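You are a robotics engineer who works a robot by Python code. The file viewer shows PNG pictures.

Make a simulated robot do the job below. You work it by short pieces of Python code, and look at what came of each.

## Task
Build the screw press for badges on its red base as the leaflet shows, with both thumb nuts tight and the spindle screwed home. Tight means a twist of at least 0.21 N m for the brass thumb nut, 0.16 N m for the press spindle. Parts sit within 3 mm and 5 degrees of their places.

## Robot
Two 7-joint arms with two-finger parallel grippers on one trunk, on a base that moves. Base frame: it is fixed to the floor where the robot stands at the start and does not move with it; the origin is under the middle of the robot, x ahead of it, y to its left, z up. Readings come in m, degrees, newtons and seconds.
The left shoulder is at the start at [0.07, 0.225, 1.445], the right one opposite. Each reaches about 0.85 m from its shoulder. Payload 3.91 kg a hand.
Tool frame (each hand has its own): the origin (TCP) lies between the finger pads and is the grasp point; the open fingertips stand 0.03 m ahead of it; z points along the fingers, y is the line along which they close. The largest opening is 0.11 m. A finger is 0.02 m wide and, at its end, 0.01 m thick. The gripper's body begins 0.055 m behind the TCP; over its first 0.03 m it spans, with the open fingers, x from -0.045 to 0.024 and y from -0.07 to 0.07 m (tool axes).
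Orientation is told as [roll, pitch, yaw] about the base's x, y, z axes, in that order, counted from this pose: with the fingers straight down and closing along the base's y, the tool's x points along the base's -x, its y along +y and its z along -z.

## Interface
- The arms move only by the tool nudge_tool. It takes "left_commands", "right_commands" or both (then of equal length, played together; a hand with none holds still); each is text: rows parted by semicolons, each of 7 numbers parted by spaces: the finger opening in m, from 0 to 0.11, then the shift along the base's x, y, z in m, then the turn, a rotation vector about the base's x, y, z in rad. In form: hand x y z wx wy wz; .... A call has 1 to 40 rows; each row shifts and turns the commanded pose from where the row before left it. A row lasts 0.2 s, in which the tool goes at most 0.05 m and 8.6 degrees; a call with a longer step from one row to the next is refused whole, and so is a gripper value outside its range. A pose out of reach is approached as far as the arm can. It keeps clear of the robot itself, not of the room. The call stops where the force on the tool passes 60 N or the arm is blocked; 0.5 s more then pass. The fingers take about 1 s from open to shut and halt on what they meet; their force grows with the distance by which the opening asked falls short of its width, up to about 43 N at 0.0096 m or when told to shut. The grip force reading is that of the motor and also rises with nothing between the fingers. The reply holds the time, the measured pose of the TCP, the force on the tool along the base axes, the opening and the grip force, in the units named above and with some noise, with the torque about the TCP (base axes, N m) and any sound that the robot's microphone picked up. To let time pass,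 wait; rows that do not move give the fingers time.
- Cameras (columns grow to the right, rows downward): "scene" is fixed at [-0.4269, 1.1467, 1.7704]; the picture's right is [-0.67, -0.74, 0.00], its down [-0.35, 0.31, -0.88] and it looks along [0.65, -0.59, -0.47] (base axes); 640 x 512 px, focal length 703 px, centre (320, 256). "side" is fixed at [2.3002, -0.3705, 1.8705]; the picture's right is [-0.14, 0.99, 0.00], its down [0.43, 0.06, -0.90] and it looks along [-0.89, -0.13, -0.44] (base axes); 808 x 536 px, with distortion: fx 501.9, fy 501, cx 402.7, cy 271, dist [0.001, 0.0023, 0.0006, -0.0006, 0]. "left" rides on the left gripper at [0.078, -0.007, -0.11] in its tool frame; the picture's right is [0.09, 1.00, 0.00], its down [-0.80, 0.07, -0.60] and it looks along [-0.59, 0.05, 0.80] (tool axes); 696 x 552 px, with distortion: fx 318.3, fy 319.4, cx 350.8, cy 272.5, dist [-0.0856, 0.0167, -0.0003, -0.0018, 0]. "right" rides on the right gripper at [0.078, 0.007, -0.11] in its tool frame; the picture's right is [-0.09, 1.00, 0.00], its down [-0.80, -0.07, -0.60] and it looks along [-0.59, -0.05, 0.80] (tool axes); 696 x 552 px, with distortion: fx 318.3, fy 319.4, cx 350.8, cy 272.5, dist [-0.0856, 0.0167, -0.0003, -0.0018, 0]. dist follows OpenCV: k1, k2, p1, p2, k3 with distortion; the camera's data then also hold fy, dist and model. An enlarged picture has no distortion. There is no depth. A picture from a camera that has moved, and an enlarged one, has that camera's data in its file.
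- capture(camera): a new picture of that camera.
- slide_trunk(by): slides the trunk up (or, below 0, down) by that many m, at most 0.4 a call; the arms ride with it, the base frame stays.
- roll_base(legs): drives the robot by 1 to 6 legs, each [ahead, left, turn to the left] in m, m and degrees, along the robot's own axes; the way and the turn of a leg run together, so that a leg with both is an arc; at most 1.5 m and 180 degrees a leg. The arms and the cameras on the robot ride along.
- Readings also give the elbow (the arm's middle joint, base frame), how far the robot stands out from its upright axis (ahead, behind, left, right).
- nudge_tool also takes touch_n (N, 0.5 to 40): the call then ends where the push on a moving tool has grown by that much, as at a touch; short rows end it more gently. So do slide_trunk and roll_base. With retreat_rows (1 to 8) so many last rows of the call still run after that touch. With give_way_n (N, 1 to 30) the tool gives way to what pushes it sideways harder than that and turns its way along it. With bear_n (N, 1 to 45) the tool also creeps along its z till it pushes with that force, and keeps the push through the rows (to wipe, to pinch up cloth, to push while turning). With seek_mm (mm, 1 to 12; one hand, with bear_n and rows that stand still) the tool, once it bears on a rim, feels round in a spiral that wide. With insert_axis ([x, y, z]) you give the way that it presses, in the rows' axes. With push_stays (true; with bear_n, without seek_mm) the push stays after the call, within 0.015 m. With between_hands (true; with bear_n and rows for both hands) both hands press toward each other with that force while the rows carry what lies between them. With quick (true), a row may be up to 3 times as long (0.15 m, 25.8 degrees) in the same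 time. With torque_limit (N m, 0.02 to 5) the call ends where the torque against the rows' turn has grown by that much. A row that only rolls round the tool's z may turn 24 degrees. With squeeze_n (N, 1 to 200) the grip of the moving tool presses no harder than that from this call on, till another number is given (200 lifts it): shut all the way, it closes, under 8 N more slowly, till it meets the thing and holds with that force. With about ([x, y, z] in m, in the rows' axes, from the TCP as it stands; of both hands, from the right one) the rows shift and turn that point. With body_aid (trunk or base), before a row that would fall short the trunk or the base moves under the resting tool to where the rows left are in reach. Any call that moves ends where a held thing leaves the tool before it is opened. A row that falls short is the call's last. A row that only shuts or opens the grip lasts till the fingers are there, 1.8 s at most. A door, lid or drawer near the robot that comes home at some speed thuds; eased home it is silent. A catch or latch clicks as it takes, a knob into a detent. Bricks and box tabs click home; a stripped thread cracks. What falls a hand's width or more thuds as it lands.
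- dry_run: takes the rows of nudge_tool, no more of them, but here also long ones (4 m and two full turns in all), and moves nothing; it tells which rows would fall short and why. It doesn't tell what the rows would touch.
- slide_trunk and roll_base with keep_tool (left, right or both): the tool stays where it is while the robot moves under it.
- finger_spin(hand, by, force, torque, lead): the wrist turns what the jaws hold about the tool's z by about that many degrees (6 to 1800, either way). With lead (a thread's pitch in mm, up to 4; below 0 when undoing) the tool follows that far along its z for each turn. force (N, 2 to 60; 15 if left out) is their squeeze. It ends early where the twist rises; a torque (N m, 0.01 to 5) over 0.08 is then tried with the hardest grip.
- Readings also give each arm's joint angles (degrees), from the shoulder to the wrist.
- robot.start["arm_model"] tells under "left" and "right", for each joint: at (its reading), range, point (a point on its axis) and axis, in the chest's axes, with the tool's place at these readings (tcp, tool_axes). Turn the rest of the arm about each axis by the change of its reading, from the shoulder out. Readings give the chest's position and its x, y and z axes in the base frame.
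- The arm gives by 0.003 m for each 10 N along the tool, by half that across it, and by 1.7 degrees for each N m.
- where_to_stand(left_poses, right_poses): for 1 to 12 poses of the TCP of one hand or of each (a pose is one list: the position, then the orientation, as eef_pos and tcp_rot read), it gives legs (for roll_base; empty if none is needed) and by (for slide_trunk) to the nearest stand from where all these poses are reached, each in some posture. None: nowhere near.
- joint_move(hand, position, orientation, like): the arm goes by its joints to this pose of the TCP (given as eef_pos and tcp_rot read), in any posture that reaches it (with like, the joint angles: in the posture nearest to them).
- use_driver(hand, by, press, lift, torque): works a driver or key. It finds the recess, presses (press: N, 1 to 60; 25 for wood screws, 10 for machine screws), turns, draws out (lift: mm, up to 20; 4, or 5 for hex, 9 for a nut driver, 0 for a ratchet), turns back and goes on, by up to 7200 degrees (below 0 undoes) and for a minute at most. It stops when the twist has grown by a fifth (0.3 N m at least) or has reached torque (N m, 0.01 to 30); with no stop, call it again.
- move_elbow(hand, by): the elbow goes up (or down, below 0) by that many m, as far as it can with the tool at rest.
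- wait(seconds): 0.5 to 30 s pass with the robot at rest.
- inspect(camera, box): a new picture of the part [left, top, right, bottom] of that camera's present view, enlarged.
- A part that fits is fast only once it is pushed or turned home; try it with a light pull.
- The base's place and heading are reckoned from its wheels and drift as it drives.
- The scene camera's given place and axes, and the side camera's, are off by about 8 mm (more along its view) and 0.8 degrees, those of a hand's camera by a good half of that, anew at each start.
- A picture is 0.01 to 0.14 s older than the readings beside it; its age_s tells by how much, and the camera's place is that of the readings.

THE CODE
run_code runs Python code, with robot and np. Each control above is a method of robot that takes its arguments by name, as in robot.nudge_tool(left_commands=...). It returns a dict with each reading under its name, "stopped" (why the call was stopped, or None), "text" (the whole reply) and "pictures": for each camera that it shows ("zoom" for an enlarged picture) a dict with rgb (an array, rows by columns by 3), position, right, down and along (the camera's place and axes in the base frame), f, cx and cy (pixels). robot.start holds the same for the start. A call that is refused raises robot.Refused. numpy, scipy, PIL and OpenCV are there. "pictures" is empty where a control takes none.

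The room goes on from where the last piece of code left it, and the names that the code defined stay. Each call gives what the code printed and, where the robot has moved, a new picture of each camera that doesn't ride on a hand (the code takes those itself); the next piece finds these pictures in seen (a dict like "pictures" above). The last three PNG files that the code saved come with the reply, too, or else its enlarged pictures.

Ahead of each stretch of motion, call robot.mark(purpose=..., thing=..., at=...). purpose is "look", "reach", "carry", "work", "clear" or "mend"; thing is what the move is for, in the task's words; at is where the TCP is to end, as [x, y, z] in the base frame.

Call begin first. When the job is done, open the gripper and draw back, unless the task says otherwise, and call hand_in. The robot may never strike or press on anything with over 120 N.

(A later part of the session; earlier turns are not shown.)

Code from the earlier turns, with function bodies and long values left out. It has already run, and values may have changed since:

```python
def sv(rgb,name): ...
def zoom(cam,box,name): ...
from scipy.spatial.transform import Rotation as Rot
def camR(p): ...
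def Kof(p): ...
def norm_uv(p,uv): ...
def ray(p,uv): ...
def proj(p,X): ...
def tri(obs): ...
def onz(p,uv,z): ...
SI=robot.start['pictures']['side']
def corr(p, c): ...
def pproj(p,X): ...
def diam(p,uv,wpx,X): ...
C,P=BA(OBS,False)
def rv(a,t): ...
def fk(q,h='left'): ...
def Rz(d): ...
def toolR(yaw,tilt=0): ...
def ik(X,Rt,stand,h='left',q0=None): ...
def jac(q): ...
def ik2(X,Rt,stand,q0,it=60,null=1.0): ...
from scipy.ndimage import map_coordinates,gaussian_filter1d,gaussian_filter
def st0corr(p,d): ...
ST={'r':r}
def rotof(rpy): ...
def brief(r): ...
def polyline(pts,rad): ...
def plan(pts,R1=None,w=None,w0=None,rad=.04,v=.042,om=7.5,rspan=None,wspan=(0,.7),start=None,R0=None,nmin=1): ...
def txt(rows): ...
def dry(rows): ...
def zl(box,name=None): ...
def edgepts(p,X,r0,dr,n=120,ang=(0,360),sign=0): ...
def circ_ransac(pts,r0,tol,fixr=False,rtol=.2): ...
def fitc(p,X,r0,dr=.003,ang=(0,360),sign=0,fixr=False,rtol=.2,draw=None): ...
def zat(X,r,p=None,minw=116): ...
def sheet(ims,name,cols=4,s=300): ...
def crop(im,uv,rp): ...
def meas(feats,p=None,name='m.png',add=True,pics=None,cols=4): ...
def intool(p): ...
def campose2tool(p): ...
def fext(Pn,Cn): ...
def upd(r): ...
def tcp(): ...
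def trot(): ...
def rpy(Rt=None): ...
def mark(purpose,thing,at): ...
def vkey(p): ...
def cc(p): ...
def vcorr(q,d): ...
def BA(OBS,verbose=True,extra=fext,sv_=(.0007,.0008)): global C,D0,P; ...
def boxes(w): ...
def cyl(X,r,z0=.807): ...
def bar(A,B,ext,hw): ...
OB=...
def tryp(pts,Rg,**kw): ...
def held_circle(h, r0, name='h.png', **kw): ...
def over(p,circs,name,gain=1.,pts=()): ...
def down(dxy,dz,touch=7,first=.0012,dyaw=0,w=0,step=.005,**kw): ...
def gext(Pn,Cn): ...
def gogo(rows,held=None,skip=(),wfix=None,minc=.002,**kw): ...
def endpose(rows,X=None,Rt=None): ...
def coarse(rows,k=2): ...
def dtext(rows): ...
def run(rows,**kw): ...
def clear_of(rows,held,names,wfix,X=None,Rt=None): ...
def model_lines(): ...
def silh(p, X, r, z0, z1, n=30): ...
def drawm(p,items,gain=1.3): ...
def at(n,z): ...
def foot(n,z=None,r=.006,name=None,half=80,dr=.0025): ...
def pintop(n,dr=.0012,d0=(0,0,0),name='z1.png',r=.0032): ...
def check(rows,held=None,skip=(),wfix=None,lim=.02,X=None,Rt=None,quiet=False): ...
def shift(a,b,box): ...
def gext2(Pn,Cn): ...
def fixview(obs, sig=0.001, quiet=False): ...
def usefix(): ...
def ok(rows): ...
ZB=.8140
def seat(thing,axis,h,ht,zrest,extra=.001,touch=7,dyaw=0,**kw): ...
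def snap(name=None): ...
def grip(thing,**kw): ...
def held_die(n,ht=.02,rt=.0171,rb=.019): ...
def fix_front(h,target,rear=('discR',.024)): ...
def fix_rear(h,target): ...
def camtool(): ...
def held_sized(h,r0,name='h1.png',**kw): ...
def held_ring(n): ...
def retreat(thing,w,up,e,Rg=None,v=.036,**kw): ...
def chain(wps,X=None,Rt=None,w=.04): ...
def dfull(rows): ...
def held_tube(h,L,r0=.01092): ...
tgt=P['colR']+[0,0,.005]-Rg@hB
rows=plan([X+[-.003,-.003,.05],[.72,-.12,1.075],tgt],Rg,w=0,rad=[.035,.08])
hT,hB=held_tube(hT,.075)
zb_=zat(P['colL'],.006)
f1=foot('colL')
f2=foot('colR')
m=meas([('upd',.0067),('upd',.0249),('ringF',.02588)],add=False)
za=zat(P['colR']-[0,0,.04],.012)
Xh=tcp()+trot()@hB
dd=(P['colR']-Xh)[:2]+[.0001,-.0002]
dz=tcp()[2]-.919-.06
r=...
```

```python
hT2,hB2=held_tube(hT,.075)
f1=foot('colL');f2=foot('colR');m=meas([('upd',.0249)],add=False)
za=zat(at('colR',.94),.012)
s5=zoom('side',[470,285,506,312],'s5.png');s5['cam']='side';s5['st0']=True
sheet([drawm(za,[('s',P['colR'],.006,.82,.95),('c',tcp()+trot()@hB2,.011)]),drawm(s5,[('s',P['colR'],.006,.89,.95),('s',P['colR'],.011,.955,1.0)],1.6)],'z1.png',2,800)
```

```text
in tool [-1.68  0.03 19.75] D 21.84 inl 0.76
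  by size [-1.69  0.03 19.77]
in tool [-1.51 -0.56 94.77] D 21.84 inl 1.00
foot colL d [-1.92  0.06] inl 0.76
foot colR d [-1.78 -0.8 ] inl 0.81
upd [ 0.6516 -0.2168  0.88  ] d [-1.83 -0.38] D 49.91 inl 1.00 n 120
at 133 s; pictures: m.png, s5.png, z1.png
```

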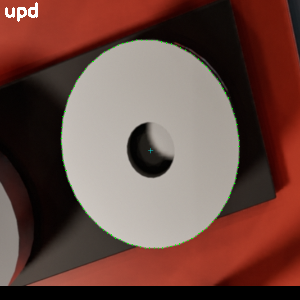

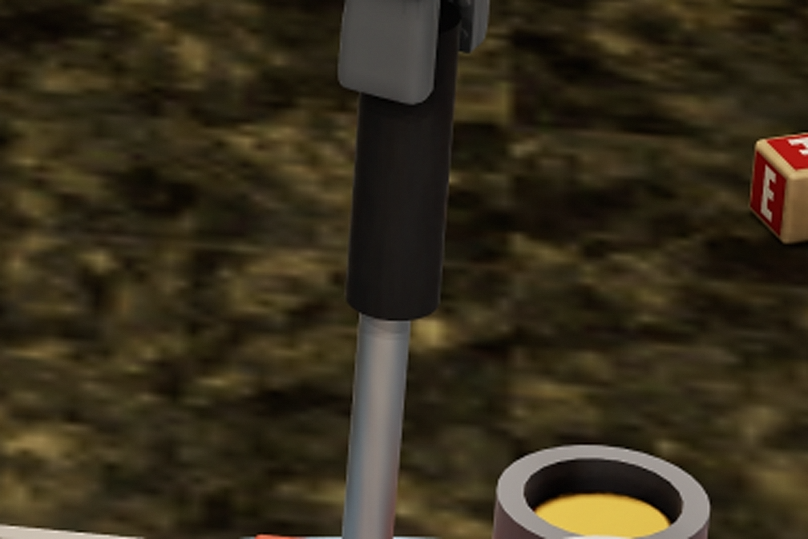

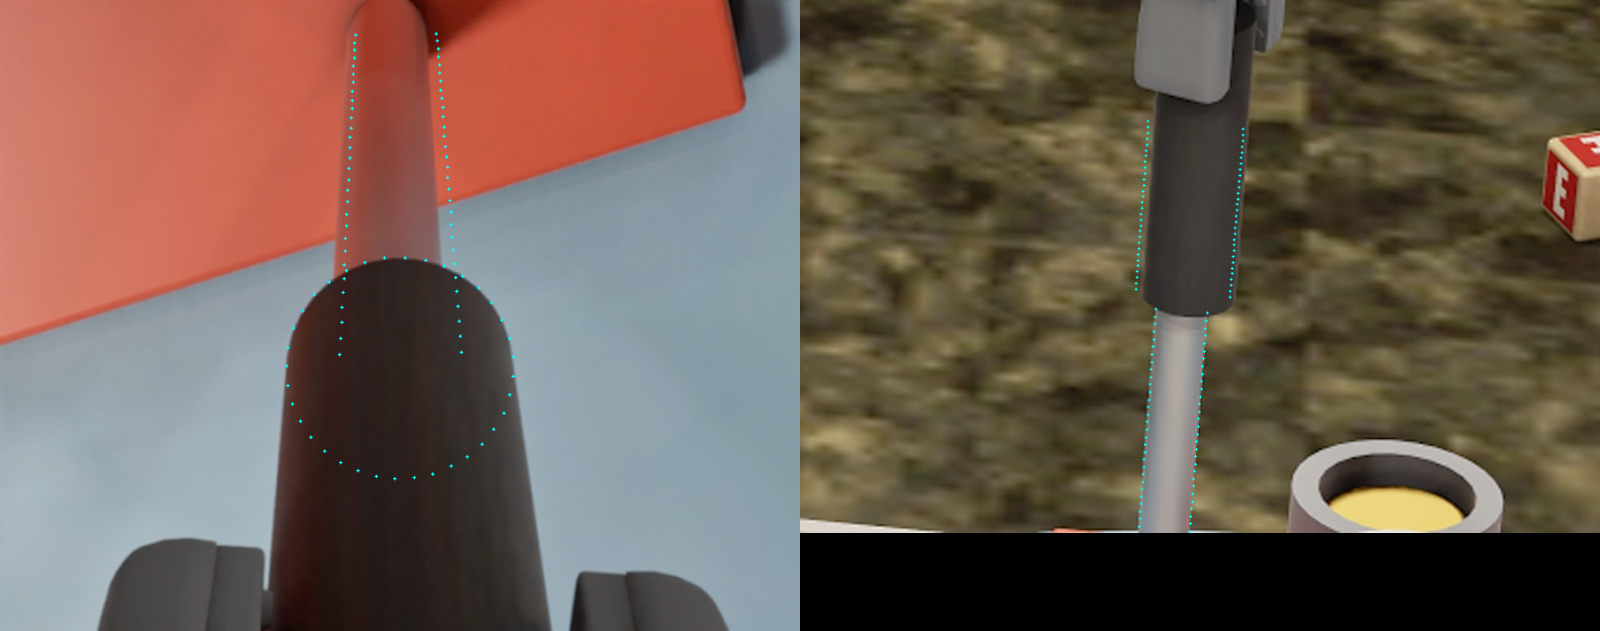

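```python
def edge_pair(p,X,r,z0,z1,dr=.0035,n=14):
    # sideways offset (along the picture's right, m) of an upright cylinder's two outlines from the model
    q=cc(p);img=p['rgb'].astype(float);out=[]
    for pts,nv in silh(p,X,r,z0,z1,n):
        ds=np.linspace(-dr,dr,71);G=pts[:,None]+ds[None,:,None]*nv;uv=pproj(q,G.reshape(-1,3)).reshape(n,71,2)
        S=np.stack([map_coordinates(img[...,k],[uv[...,1],uv[...,0]],order=1,mode='nearest') for k in range(3)],-1)
        a=np.linalg.norm(gaussian_filter1d(S,1.5,axis=1,order=1),axis=2).mean(0);j=np.argmax(a[2:-2])+2
        d=a[j-1]-2*a[j]+a[j+1];out.append((ds[j]+(.5*(a[j-1]-a[j+1])/d if d<0 else 0)*(ds[1]-ds[0]),nv))
    u=out[0][1]-out[1][1];u/=np.linalg.norm(u)
    return (out[0][0]-out[1][0])/2,u,(out[0][0]+out[1][0])/2
def sidezoom(X,w=60,name=None):
    u=pproj(cc(SI),X)[0];p=robot.inspect(camera='side',box=[int(u[0]-w/2),int(u[1]-w/3),int(u[0]+w/2),int(u[1]+w/3)])['pictures']['zoom'];p['cam']='side';p['st0']=True
    if name: sv(p['rgb'],name)
    return p
def tube_off(col,hB,L,rt=.011,zc=(.90,.945)):
    Xb=tcp()+trot()@hB;c=P[col];s=sidezoom(np.r_[c[:2],.96])
    a,u,e1=edge_pair(s,c,.006,*zc);b,u2,e2=edge_pair(s,Xb,rt,Xb[2]+.003,Xb[2]+min(.02,L-.016))
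    o1=(Xb-c)@u+b-a
    za=zat(np.r_[c[:2],.93],.012);a2,v,e3=edge_pair(za,c,.006,zc[0]-.01,zc[1]-.015);o2=(Xb-c)@v-a2
    o=np.linalg.solve(np.array([u[:2],v[:2]]),[o1,o2]);print('side',np.round([o1*1000,e1*1000,e2*1000],2),'hand',np.round([o2*1000,e3*1000],2),'=> tube off column',np.round(o*1000,2))
    sheet([za['rgb'],drawm(s,[],1.5)],'z1.png',2,600);return o
o=tube_off('colR',hB2,.075)
mark('mend','black tube',tcp()-[o[0],o[1],0])
r=run([[0,-o[0]*.9,-o[1]*.9,.0004,0,0,0]])
o=tube_off('colR',hB2,.075)
```

```text
side [ 1.59  0.03 -0.13] hand [-1.19 -0.18] => tube off column [1.71 1.56]
t 133.7 pos [0.6519, -0.2756, 1.0498] rot [0.1, 0.2, -112.1] F [-0.2, 0.1, -0.4] T [0.0, 0.02, 0.02] w 0.0209 gf 42.6 q [89.2, -2.2, -115.3, 36.9, -73.4, 19.2, 68.4] chest z 1.3948 stop None
  >> left joints allow a turn about the tool's z of: [260.0, -120.0]
   cam tcp [ 0.6523 -0.2748  1.0498] [   0.07    0.09 -112.18] err mm [-0.5 -0.1  0.2] read-cam [-0.4 -0.8  0. ]
side [-0.22  0.04 -0.12] hand [ 1.1  -0.14] => tube off column [-1.2 -0.2]
at 134 s; pictures: scene, side, z1.png
```

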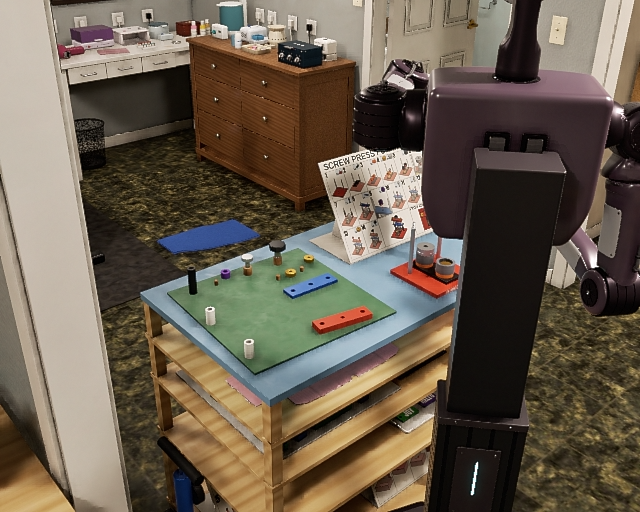

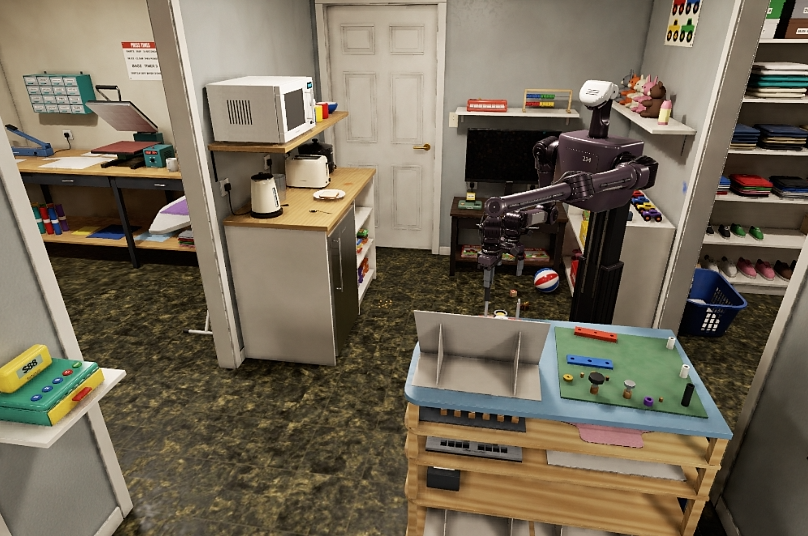

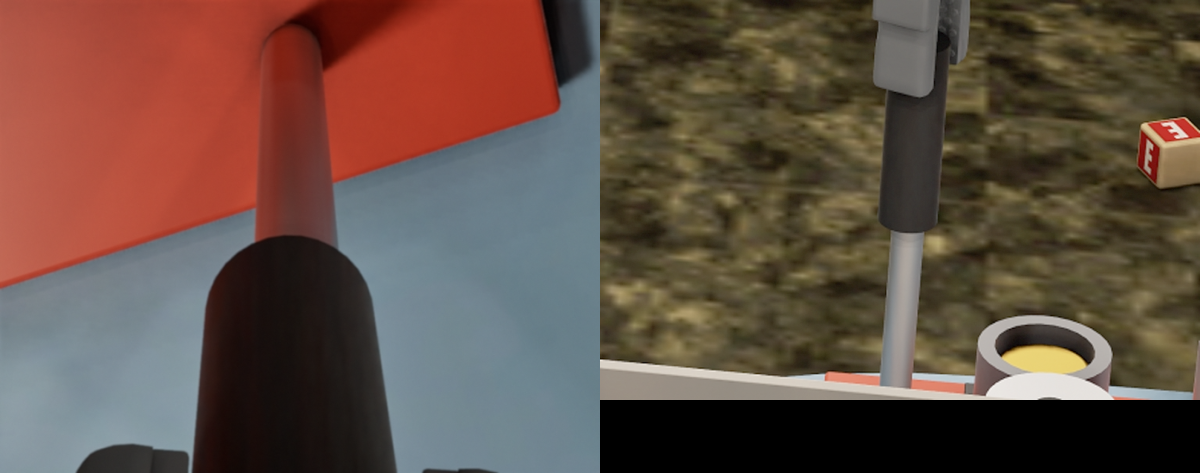

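```python
dz=tcp()[2]-.919-.06;n=int(np.ceil((dz-.004)/.005))
rows=[[0,.0011,.0002,0,0,0,0],[0,0,0,-.0015,0,0,0],[0,0,0,-.0025,0,0,0]]+[[0,0,0,-(dz-.004)/n,0,0,0]]*n
mark('carry','black tube',[tcp()[0]+.0011,tcp()[1]+.0002,.919])
r=run(rows,touch_n=8)
if r['stopped'] is None:
    r=upd(robot.slide_trunk(by=-.06,touch_n=10));brief(r);snap('l.png');print(tcp())
    s4=sidezoom(np.r_[P['colR'][:2],.95],110,'s4.png')
else: o=tube_off('colR',hB2,.075)
```

```text
t 137.9 pos [0.652, -0.2752, 0.978] rot [0.1, 0.3, -112.1] F [0.2, 1.9, -0.2] T [0.04, 0.01, 0.01] w 0.0209 gf 43.1 q [79.2, -10.9, -125.8, 19.7, -66.3, 26.5, 66.0] chest z 1.3952 stop None
  >> left joints allow a turn about the tool's z of: [260.0, -110.0]
   cam tcp [ 0.6523 -0.2762  0.9788] [  -0.02    0.19 -112.07] err mm [-1.1 -1.6 -0.2] read-cam [-0.3  1.  -0.8]
t 142.7 pos [0.6519, -0.2749, 0.9177] rot [0.1, 0.2, -112.1] F [0.5, 2.0, 0.1] T [0.07, 0.04, 0.01] w 0.0209 gf 42.9 q [79.0, -11.0, -125.9, 19.4, -66.2, 26.7, 65.9] chest z 1.3362 stop None
[ 0.6526 -0.276   0.9188]
at 143 s; pictures: scene, side, l.png, s4.png
```

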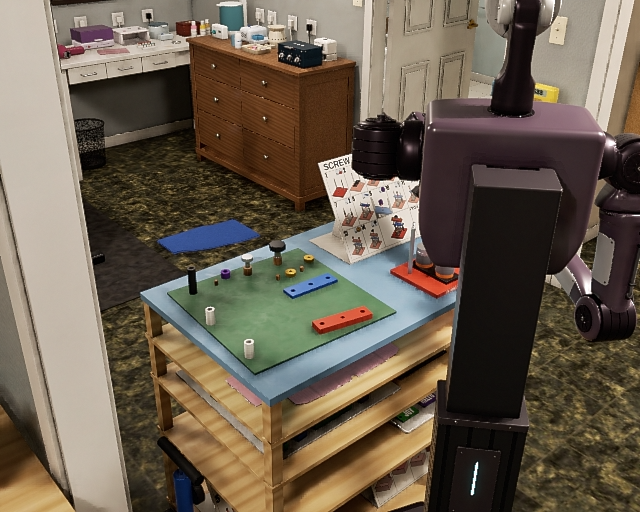

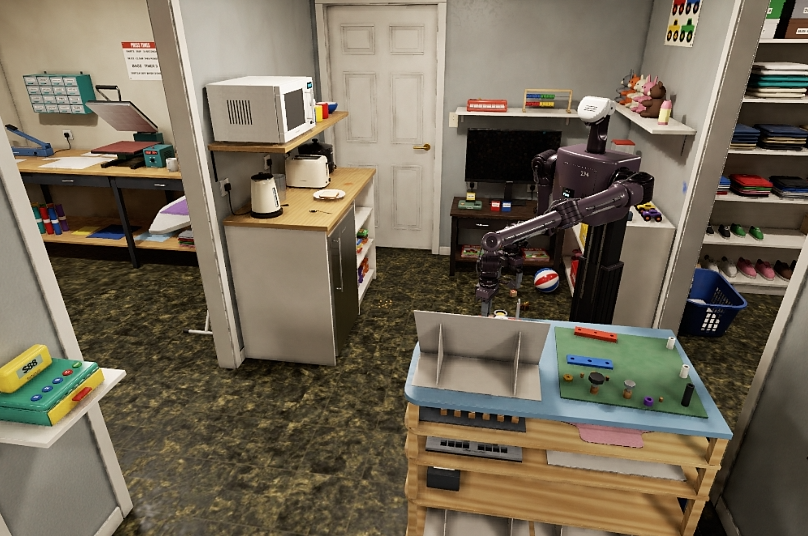

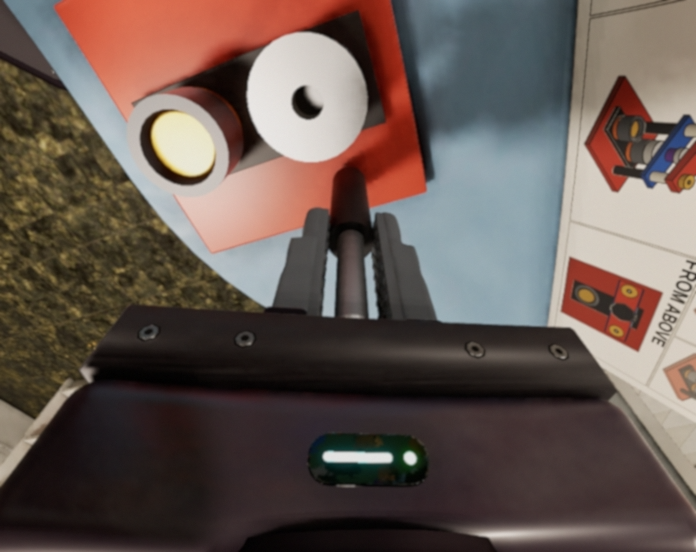

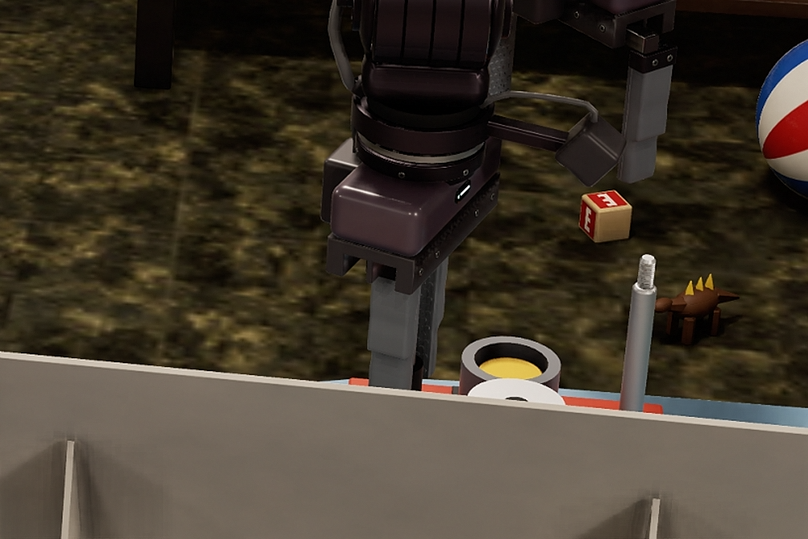

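```python
OB['tubeR']=cyl(at('colR',.889),.011,.814)
X=tcp();tx=trot()[:,0]
rows=[[.036,0,0,0,0,0,0]]+plan([X+tx*.012+[0,0,.014],X+tx*.035+[0,0,.024],[.715,-.19,.948],[.735,-.14,.95]],toolR(-112),w=.036,w0=.036,rad=[.008,.012,.03],v=.03)
mark('clear','black tube',[.735,-.14,.95]);r=gogo(rows);sv(ST['pic']['rgb'],'l.png')
```

```text
9 rows; near: colR/body 3mm@0, tubeR/tip 7mm@0, colR/finger 11mm@0, colR/tip 11mm@1, colR/plug 15mm@1, upd/tip 19mm@1
every row is in reach
t 145.9 pos [0.7332, -0.1391, 0.9484] rot [0.1, 0.1, -111.6] F [0.1, 0.7, 0.0] T [0.0, -0.01, 0.0] w 0.0353 gf 0.1 q [86.9, 28.8, -110.2, 65.9, -68.9, 6.0, 65.6] chest z 1.3368 stop None
  >> left joints allow a turn about the tool's z of: [250.0, -120.0]
   cam tcp [ 0.734  -0.1383  0.9494] [   0.06    0.02 -111.59] err mm [-1.   1.7 -0.6] read-cam [-0.8 -0.8 -1. ]
at 146 s; pictures: scene, side, l.png
```

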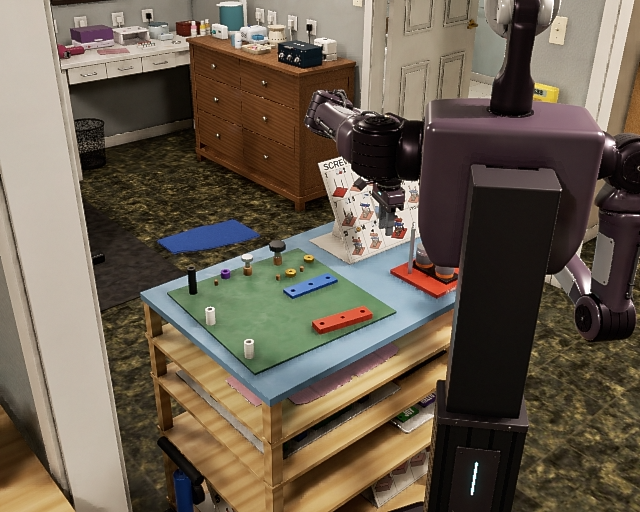

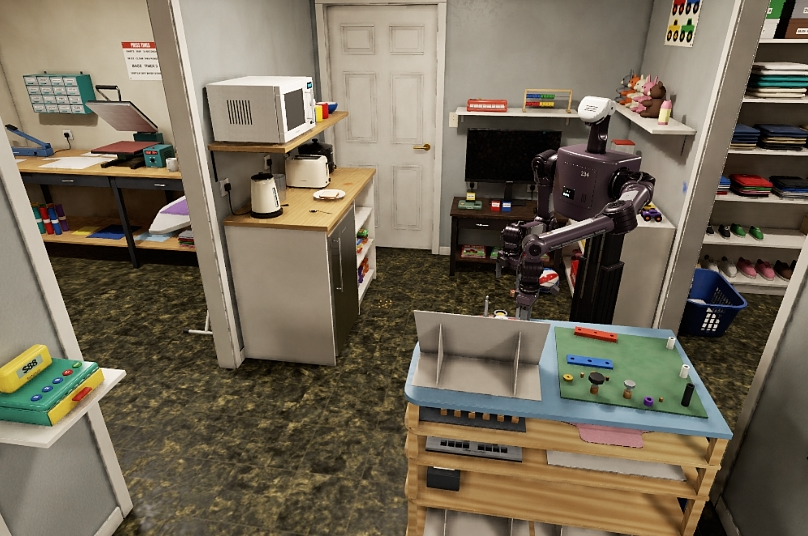

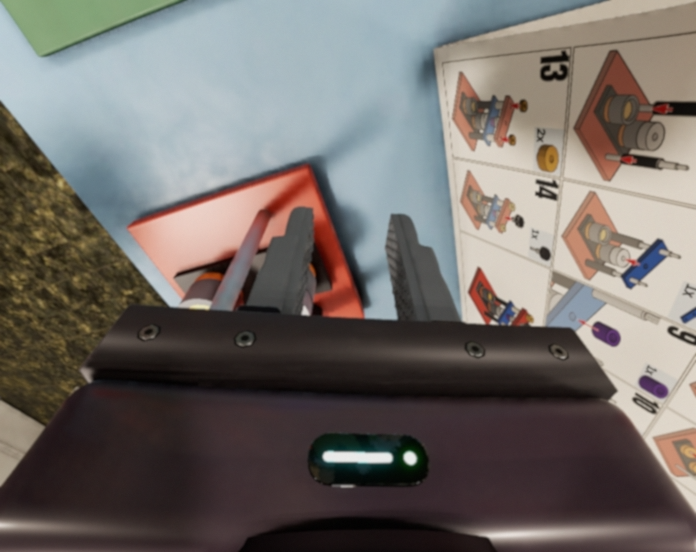

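```python
f1=foot('colL');fixview([(f1['pic'],f1['uv'],at('colL',ZB),3.)])
t_=np.r_[P['bt1'][:2],.9005]
rows=plan([[.775,-.05,.95],t_+[-.006,-.008,.036],t_],toolR(-112),w=.036,rad=[.05,.022])
mark('reach','black tube',t_)
r=gogo(rows);sv(ST['pic']['rgb'],'l.png')
m=meas([('bt1',.011)],add=False)
hh=trot().T@(m['bt1']['X']-tcp());print('in tool',hh*1000)
```

```text
foot colL d [-2.01 -0.7 ] inl 0.67
view shift [ 1.46  0.33 -0.66] res [ 0.5 -0.4] tcp [ 0.7355 -0.138   0.9487]
15 rows; near: bt1/tip 6mm@14
every row is in reach
t 149.9 pos [0.9537, 0.35, 0.9012] rot [0.0, -0.2, -112.1] F [-0.3, -0.7, 0.2] T [-0.03, 0.01, 0.01] w 0.0353 gf 0.1 q [74.9, 70.2, -120.7, 40.1, -53.3, 28.7, 7.5] chest z 1.3396 stop None
  >> left joints allow a turn about the tool's z of: [190.0, -200.0]
   cam tcp [0.9545 0.3496 0.9017] [  -0.04   -0.03 -112.02] err mm [-0.2 -0.1  1.2] read-cam [-0.8  0.4 -0.5]
bt1 [0.9552 0.3493 0.8811] d [ 0.6 -0.4] D 21.93 inl 0.92 n 120
in tool [ 0.0207  0.8586 20.5858]
at 150 s; pictures: scene, side, l.png, m.png
```

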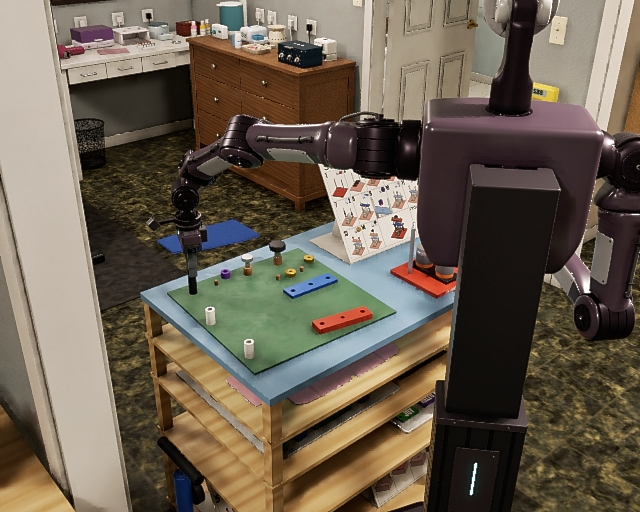

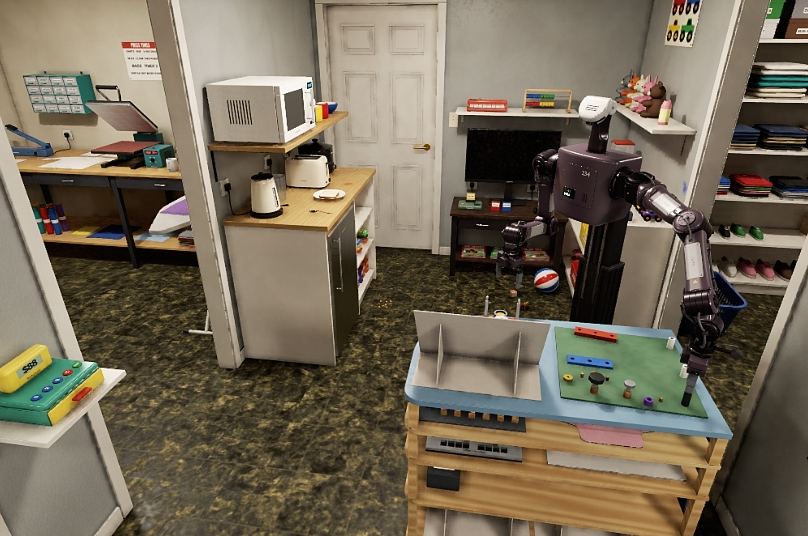

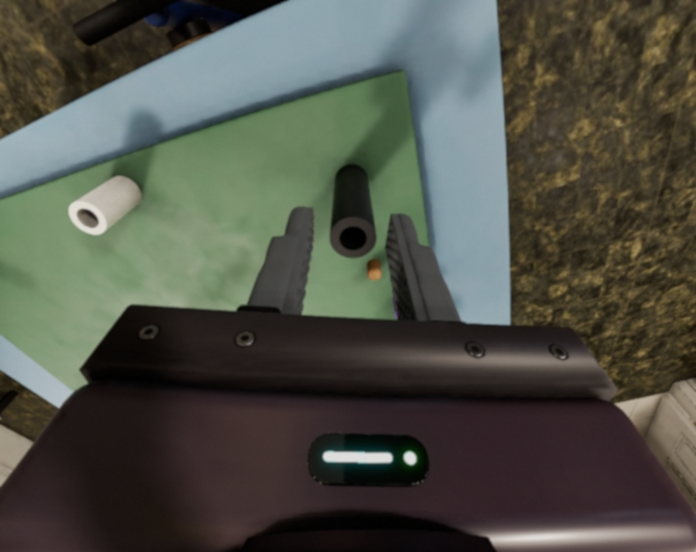

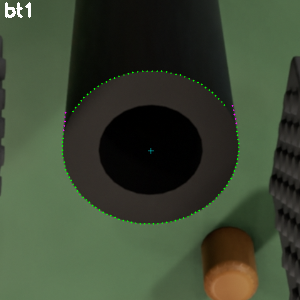

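```python
def lift_plan(up,pts,Rg,w=0,**kw):
    X=tcp();n=max(1,int(np.ceil(up/.018)));wt=np.linspace(.7,1.3,n) if n>1 else np.ones(1);wt/=wt.sum()
    rows=[[w,0,0,up*k,0,0,0] for k in wt];S=X+[0,0,up]
    return rows+plan(pts,Rg,w=w,w0=w,start=S,**kw)
fixview([(m['bt1']['pic'],m['bt1']['uv'],P['bt1'],2)])
r=grip('black tube')
hT,hB=held_tube(hh*[1,0,1],.075)
del OB['bt1']
Rg=toolR(-112);tgt=P['colL']+[0,0,.005]-Rg@hB;X=tcp()
rows=lift_plan(.018,[X+[0,0,.05],[.70,-.05,1.082],tgt],Rg,rad=[.025,.07])
print(dfull(rows+[[0,0,0,-.15,0,0,0]]))
mark('carry','black tube',tgt)
r=gogo(rows,('cyl',hT,.011,.075),wfix=.022)
if r:
    hT,hB=held_tube(hT,.075);sv(ST['pic']['rgb'],'l.png')
    o=tube_off('colL',hB,.075)
```

```text
view shift [-0.6   0.34 -0.1 ] res [-0.1 -0. ] tcp [0.9539 0.3499 0.9016]
t 150.7 pos [0.9518, 0.3486, 0.9022] rot [-0.1, -0.2, -112.1] F [-0.7, 0.9, -0.2] T [0.0, 0.03, 0.02] w 0.0207 gf 42.5 q [75.0, 70.1, -120.7, 40.1, -53.5, 28.8, 7.5] chest z 1.3396 stop None
  >> left joints allow a turn about the tool's z of: [190.0, -200.0]
   cam tcp [0.9556 0.3492 0.9019] [  -0.15   -0.15 -112.01] err mm [ 1.7 -0.8  0.2] read-cam [-3.8 -0.6  0.3]
in tool [ 1.17 -0.09 20.59] D 21.78 inl 0.70
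  by size [ 0.98 -0.07 20.92]
in tool [ 1.05  0.82 95.92] D 21.84 inl 0.93
every row is in reach
18 rows; near: colL/held 5mm@17
every row is in reach
t 155.4 pos [0.6546, -0.1607, 1.0726] rot [0.0, 0.1, -112.1] F [0.4, -0.3, -0.3] T [-0.01, -0.01, 0.02] w 0.0207 gf 43.3 q [108.8, 25.3, -118.4, 85.9, -71.1, 18.1, 85.7] chest z 1.3359 stop None
  >> left joints allow a turn about the tool's z of: [270.0, -90.0]
   cam tcp [ 0.6538 -0.1605  1.073 ] [  -0.01    0.08 -112.05] err mm [ 0.8 -0.3  1.3] read-cam [ 0.8 -0.2 -0.4]
in tool [ 0.9  -0.09 20.92] D 21.85 inl 0.78
  by size [ 0.93 -0.09 20.85]
in tool [ 0.92  0.7  95.85] D 21.84 inl 0.96
side [ 0.95 -0.01 -0.05] hand [-1.64 -0.08] => tube off column [1.94 0.79]
at 155 s; pictures: scene, side, h2.png, l.png, z1.png
```

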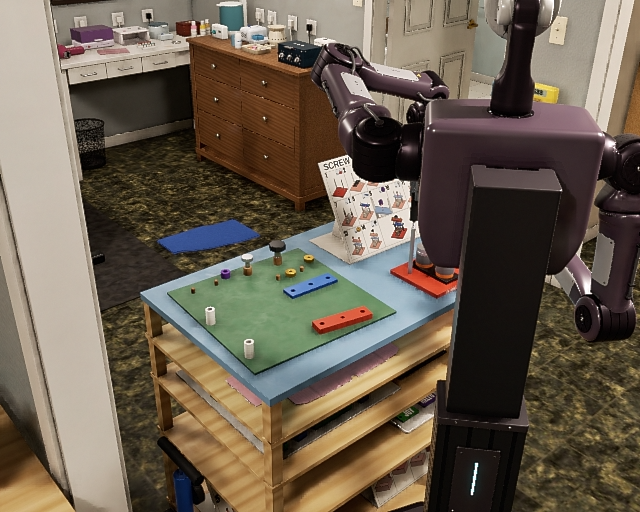

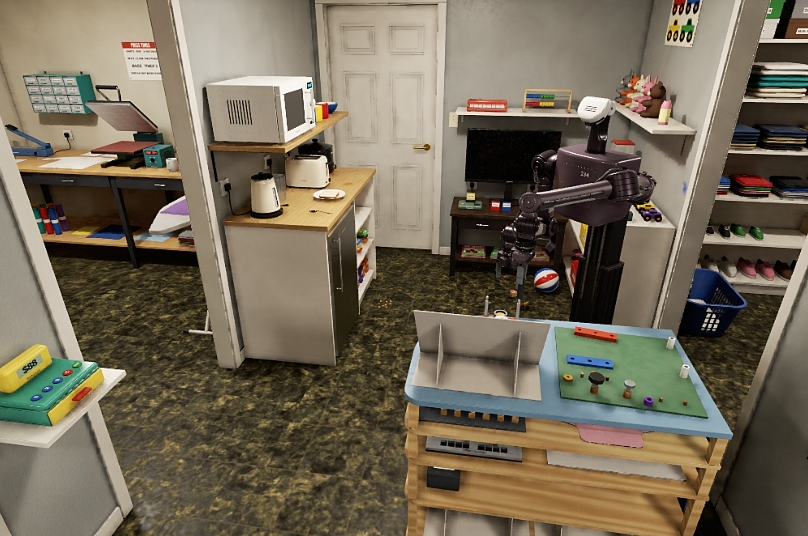

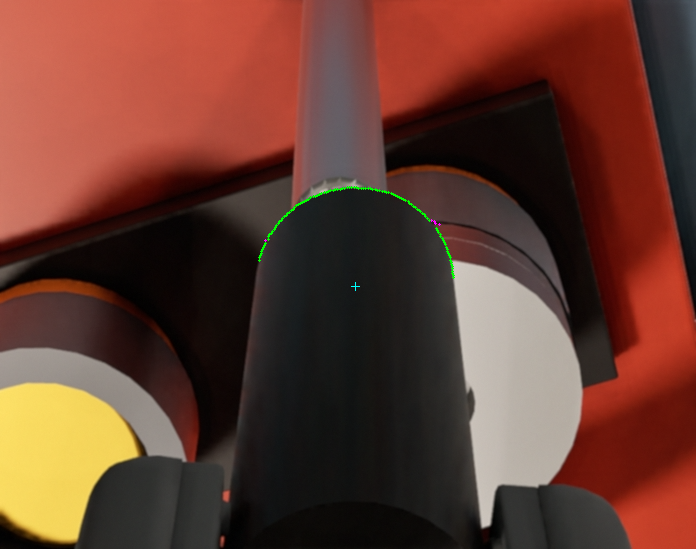

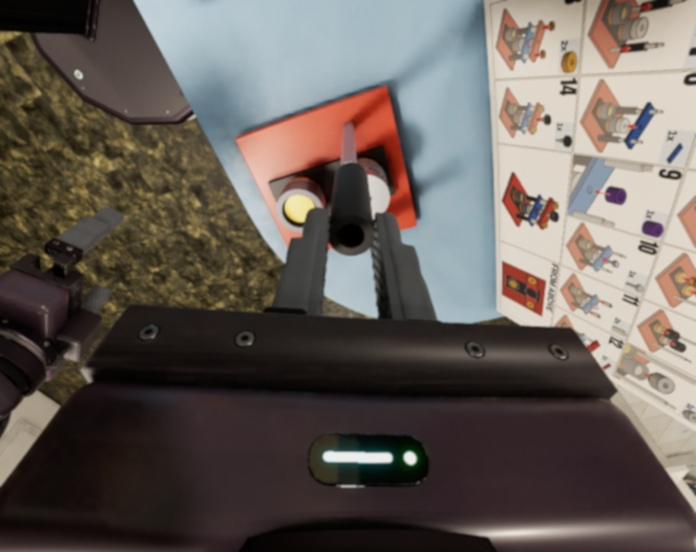

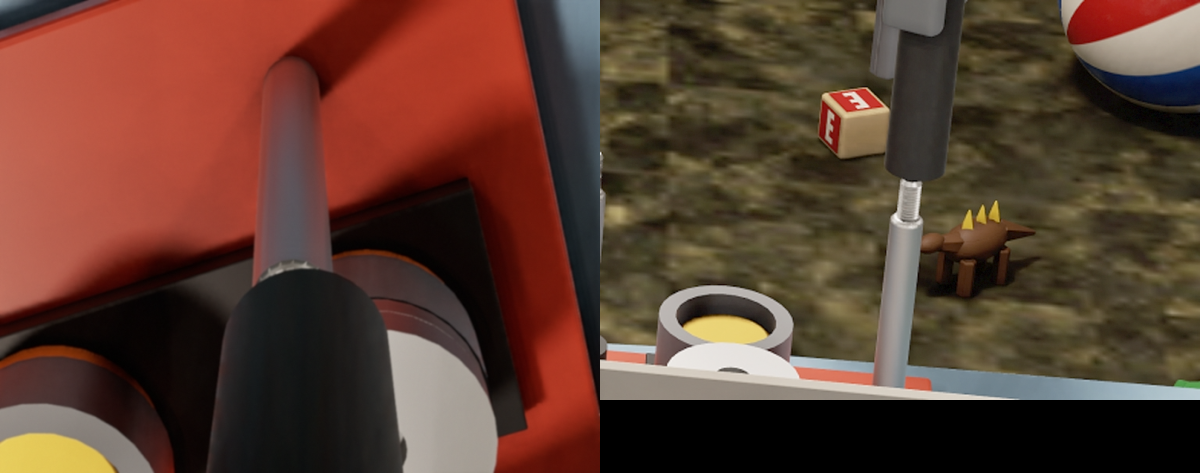

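```python
def upright(hT,hB):
    a=trot()@(hB-hT);a/=np.linalg.norm(a);return np.cross(a,[0,0,-1.])
def lower(o,dz,hB,wv=np.zeros(3),touch=8,first=.001,step=.005,pre=(),**kw):
    b=trot()@hB;sh=-np.r_[o[:2],0]-(Rot.from_rotvec(wv).apply(b)-b)
    rem=dz-first-sum(pre);n=max(1,int(np.ceil(rem/step)))
    rows=[[0,sh[0],sh[1],sh[2]-first,*wv]]+[[0,0,0,-d,0,0,0] for d in pre]+[[0,0,0,-rem/n,0,0,0]]*n
    return run(rows,touch_n=touch,**kw)
Xb=tcp()+trot()@hB;wv=upright(hT,hB);print(np.degrees(wv),Xb)
mark('carry','black tube',[P['colL'][0],P['colL'][1],.919])
r=lower(o,Xb[2]-.9585,hB,wv)
o=tube_off('colL',hB,.075)
```

```text
[0.156  0.5806 0.    ] [ 0.6548 -0.1598  0.9771]
t 156.9 pos [0.6511, -0.1611, 1.0528] rot [-0.5, 0.3, -112.1] F [-0.1, 0.2, -0.9] T [0.02, -0.02, 0.0] w 0.0207 gf 43.1 q [106.4, 24.5, -118.8, 84.5, -69.9, 17.2, 85.5] chest z 1.3359 stop None
  >> left joints allow a turn about the tool's z of: [270.0, -90.0]
   cam tcp [ 0.6529 -0.1622  1.0542] [  -0.56    0.23 -112.04] err mm [ 0.1 -0.7 -0.1] read-cam [-1.8  1.1 -1.4]
side [-0.44 -0.01 -0.5 ] hand [-0.04 -0.08] => tube off column [-0.09 -0.43]
at 157 s; pictures: scene, side, z1.png
```

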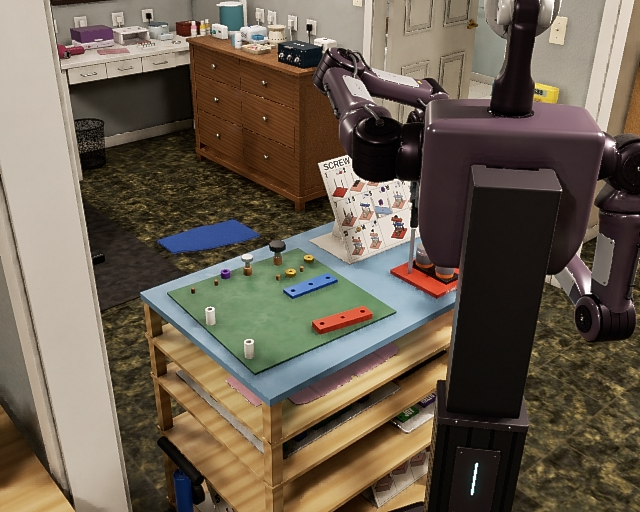

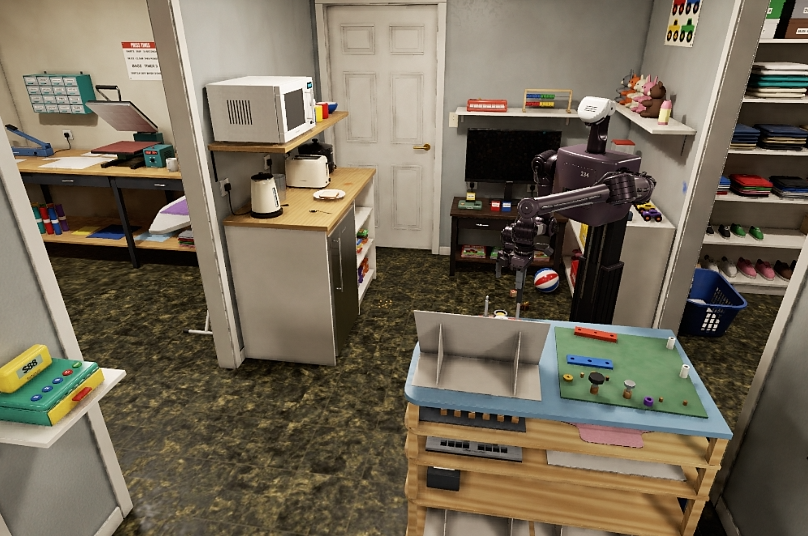

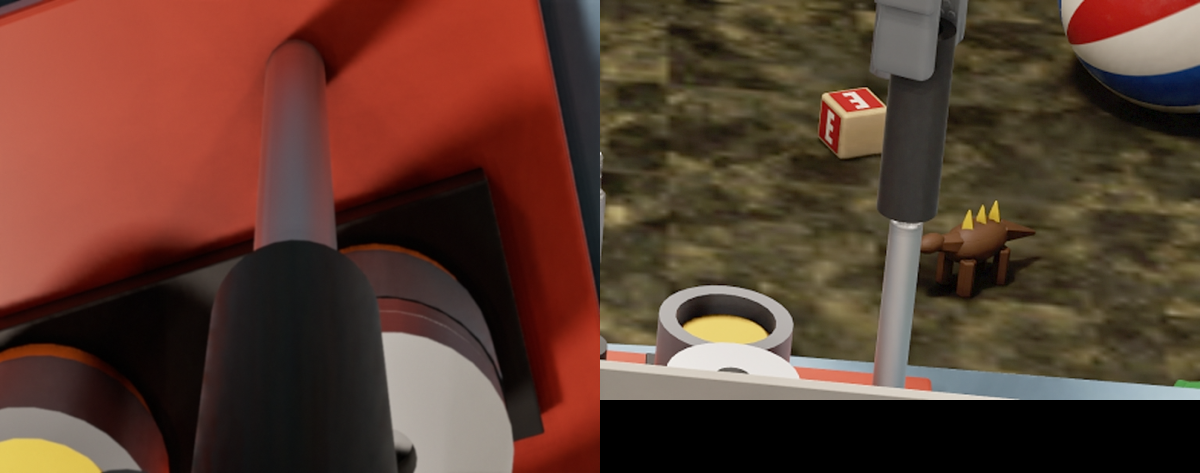

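```python
r=lower(o*.7,tcp()[2]-.0005-.919,hB,np.radians([.35,0,0]),touch=10,first=.0008,pre=(.002,.003))
sv(ST['pic']['rgb'],'l.png');s4=zoom('scene',[375,208,481,298],'s4.png')
```

```text
t 163.1 pos [0.6514, -0.1595, 0.9183] rot [-0.6, 0.5, -112.0] F [1.6, 1.3, 2.2] T [0.08, -0.08, 0.0] w 0.0206 gf 43.6 q [91.1, 19.5, -123.7, 73.9, -58.5, 10.1, 83.1] chest z 1.3359 stop None
  >> left joints allow a turn about the tool's z of: [270.0, -100.0]
   cam tcp [ 0.6519 -0.1615  0.9174] [  -0.62    0.5  -112.05] err mm [-1.1  1.  -2. ] read-cam [-0.5  2.   0.9]
at 163 s; pictures: scene, side, l.png, s4.png
```

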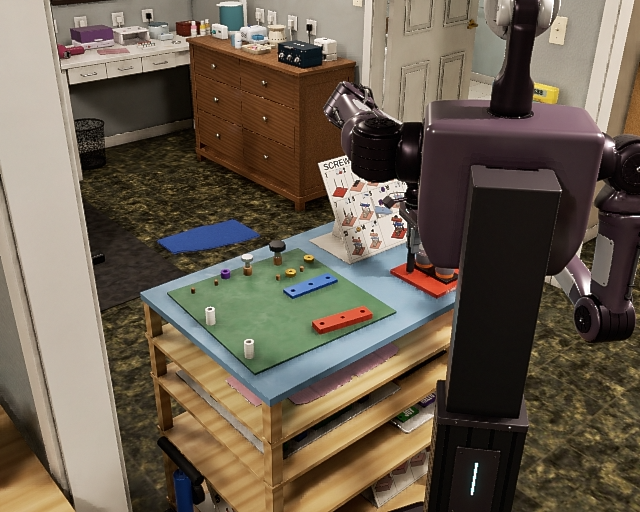

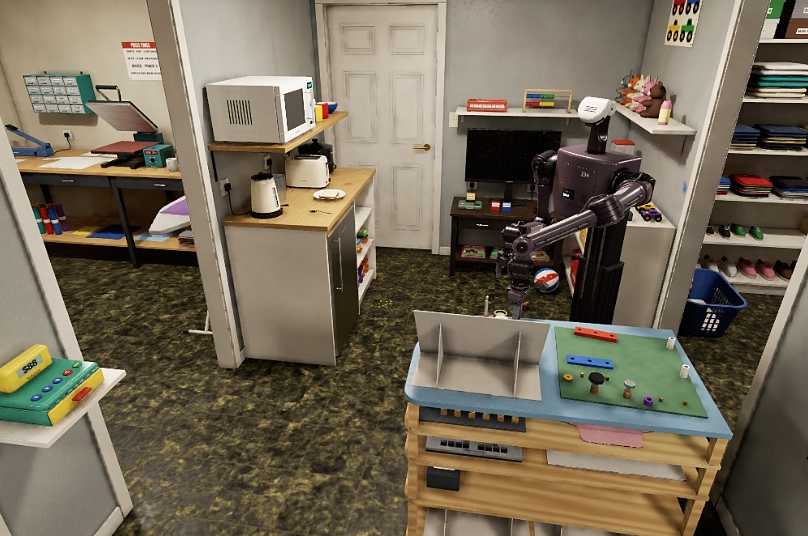

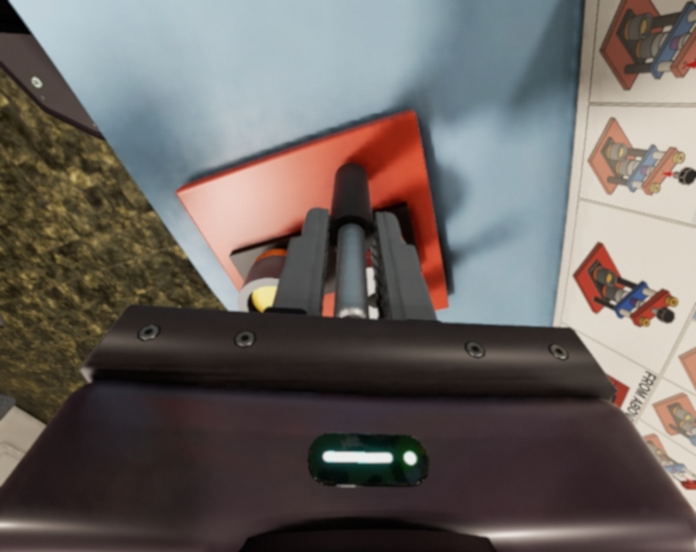

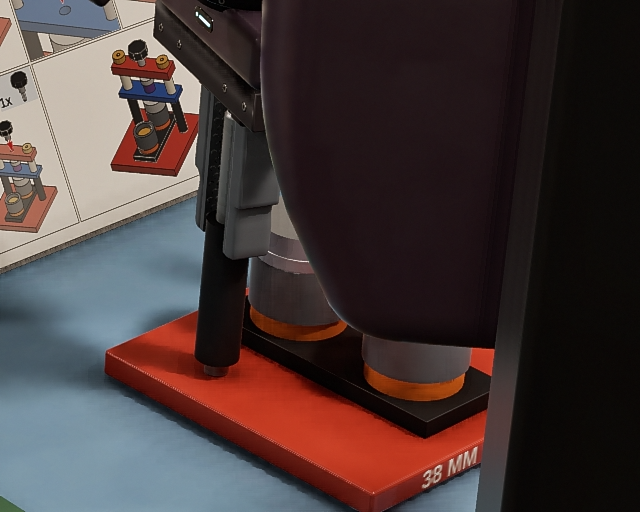

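```python
OB['tubeL']=cyl(at('colL',.889),.011,.814)
for i,q in enumerate((P['bt1'],P['bt2'])): OB['peg%d'%(i+2)]=cyl(np.r_[q[:2],.821],.006)
X=tcp();tx=trot()[:,0];e=X+tx*.075+[0,0,.012]
rows=[[.036,0,0,0,0,0,0]]+plan([X+tx*.012+[0,0,.009],e],toolR(-108),w=.036,w0=.036,rad=.008,v=.028,rspan=(1,2))
mark('clear','black tube',e);r=gogo(rows,minc=.001);sv(ST['pic']['rgb'],'l.png')
s4=zoom('scene',[375,208,481,298],'s4.png')
```

```text
6 rows; near: colL/body 2mm@0, tubeL/tip 5mm@1, colL/tip 10mm@1, colL/plug 10mm@2, colL/finger 10mm@1, upd/tip 17mm@0
every row is in reach
t 165.5 pos [0.6791, -0.0926, 0.9304] rot [-0.2, 0.2, -108.0] F [0.3, 0.0, -0.1] T [-0.05, -0.02, 0.01] w 0.0355 gf 0.0 q [94.0, 33.5, -124.6, 86.9, -57.9, 5.1, 84.1] chest z 1.3402 stop None
  >> left joints allow a turn about the tool's z of: [260.0, -100.0]
   cam tcp [ 0.68   -0.0934  0.9317] [  -0.24    0.2  -107.95] err mm [-0.  -1.4  1.6] read-cam [-0.9  0.8 -1.3]
at 166 s; pictures: scene, side, l.png, s4.png
```

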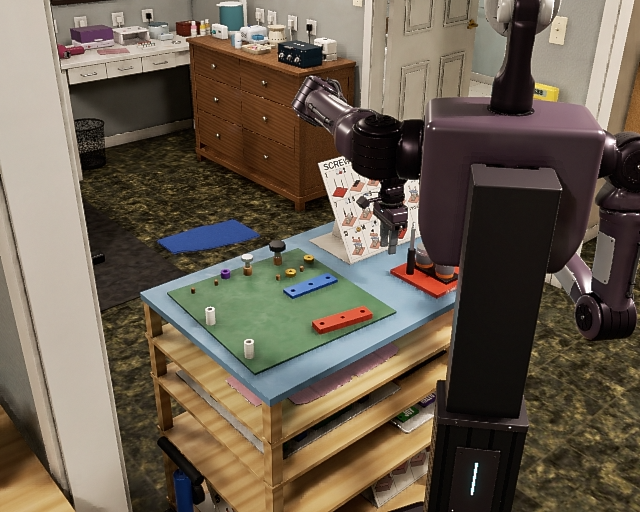

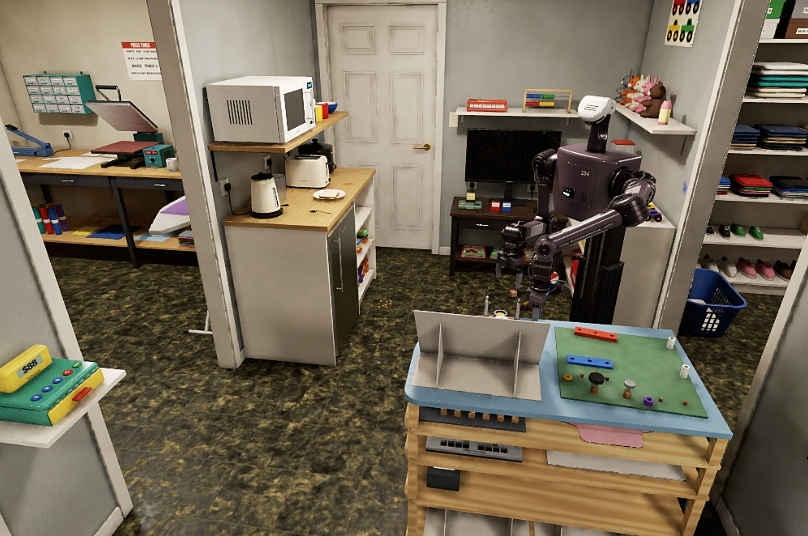

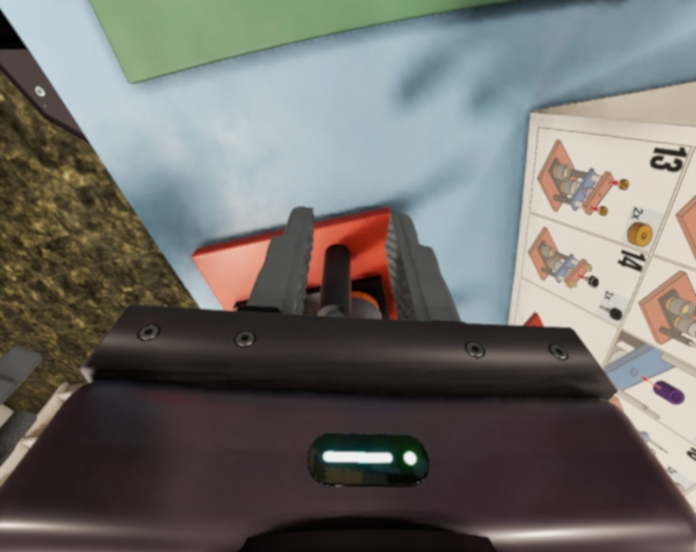

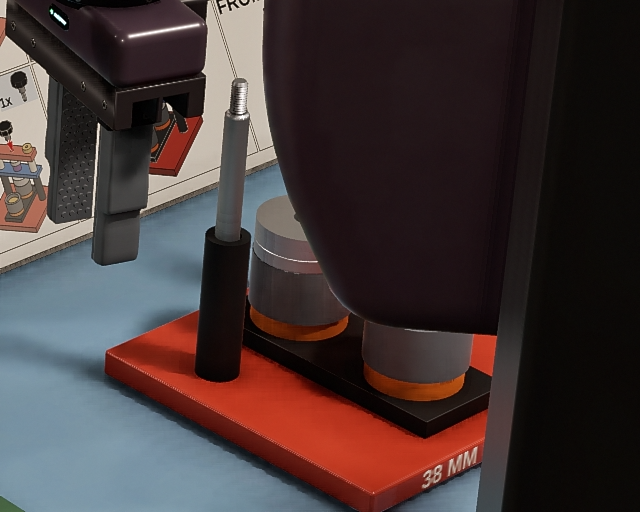

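```python
d=P['bluL']-P['bluR'];yw=np.degrees(np.arctan2(d[1],d[0]))-180;u=d/np.linalg.norm(d);print(yw,np.linalg.norm(d))
ST['X']=(tcp()+np.array(ST['r']['left_eef_pos'])+[.001,-.0006,.0003])/2
t_=np.r_[(P['bluM']-.014*u)[:2],.8402]
rows=plan([t_+[-.01,-.015,.045],t_],toolR(yw),w=.056,rad=.035,rspan=(0,1))
Xe,Re=endpose(rows);pr=(P['colL']+P['colR'])/2
print(dfull(rows+chain([(Xe+[0,0,.03],yw),([.69,-.04,1.015],-90),([pr[0],pr[1]-.014,1.01],-90),([pr[0],pr[1]-.014,.922],-90)],Xe,Re)))
mark('reach','blue plate',t_)
r=gogo(rows);sv(ST['pic']['rgb'],'l.png')
m=meas([('bluL',.0066),('bluM',.0066),('bluR',.0066),('nut1',.0042),('nut2',.0042)],add=True)
print('in tool',trot().T@(m['bluM']['X']-tcp())*1000)
zn=zl([480,130,696,330],'z1.png')
```

```text
-93.51197875274872 0.11566258433241644
every row is in reach
8 rows; near: blue/tip 6mm@6
every row is in reach
t 168.3 pos [0.7791, 0.078, 0.8394] rot [0.0, -0.3, -94.0] F [0.4, -0.8, -0.2] T [0.02, 0.02, 0.0] w 0.0555 gf 0.2 q [80.0, 57.7, -122.6, 82.1, -48.2, -0.1, 70.4] chest z 1.3351 stop None
  >> left joints allow a turn about the tool's z of: [250.0, -110.0]
   cam tcp [0.7796 0.0774 0.8404] [  0.03  -0.32 -93.91] err mm [-0.1 -0.1  0.2] read-cam [-0.5  0.6 -1. ]
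bluL [0.7842 0.149  0.8161] d [ 0.23 -0.16] D 13.37 inl 0.80 n 120
bluM [0.7806 0.091  0.8162] d [ 0.1  -0.44] D 13.36 inl 0.82 n 120
bluR [0.7769 0.0329 0.8162] d [-0.04 -0.82] D 13.40 inl 0.88 n 120
nut1 [0.8625 0.0949 0.821 ] d [ 0.56 -0.58] D 8.72 inl 0.72 n 120
nut2 [0.8928 0.0039 0.8215] d [ 0.7  -1.44] D 9.44 inl 0.27 n 120
in tool [13.7775  0.076  24.1889]
at 168 s; pictures: scene, side, l.png, m.png, z1.png
```

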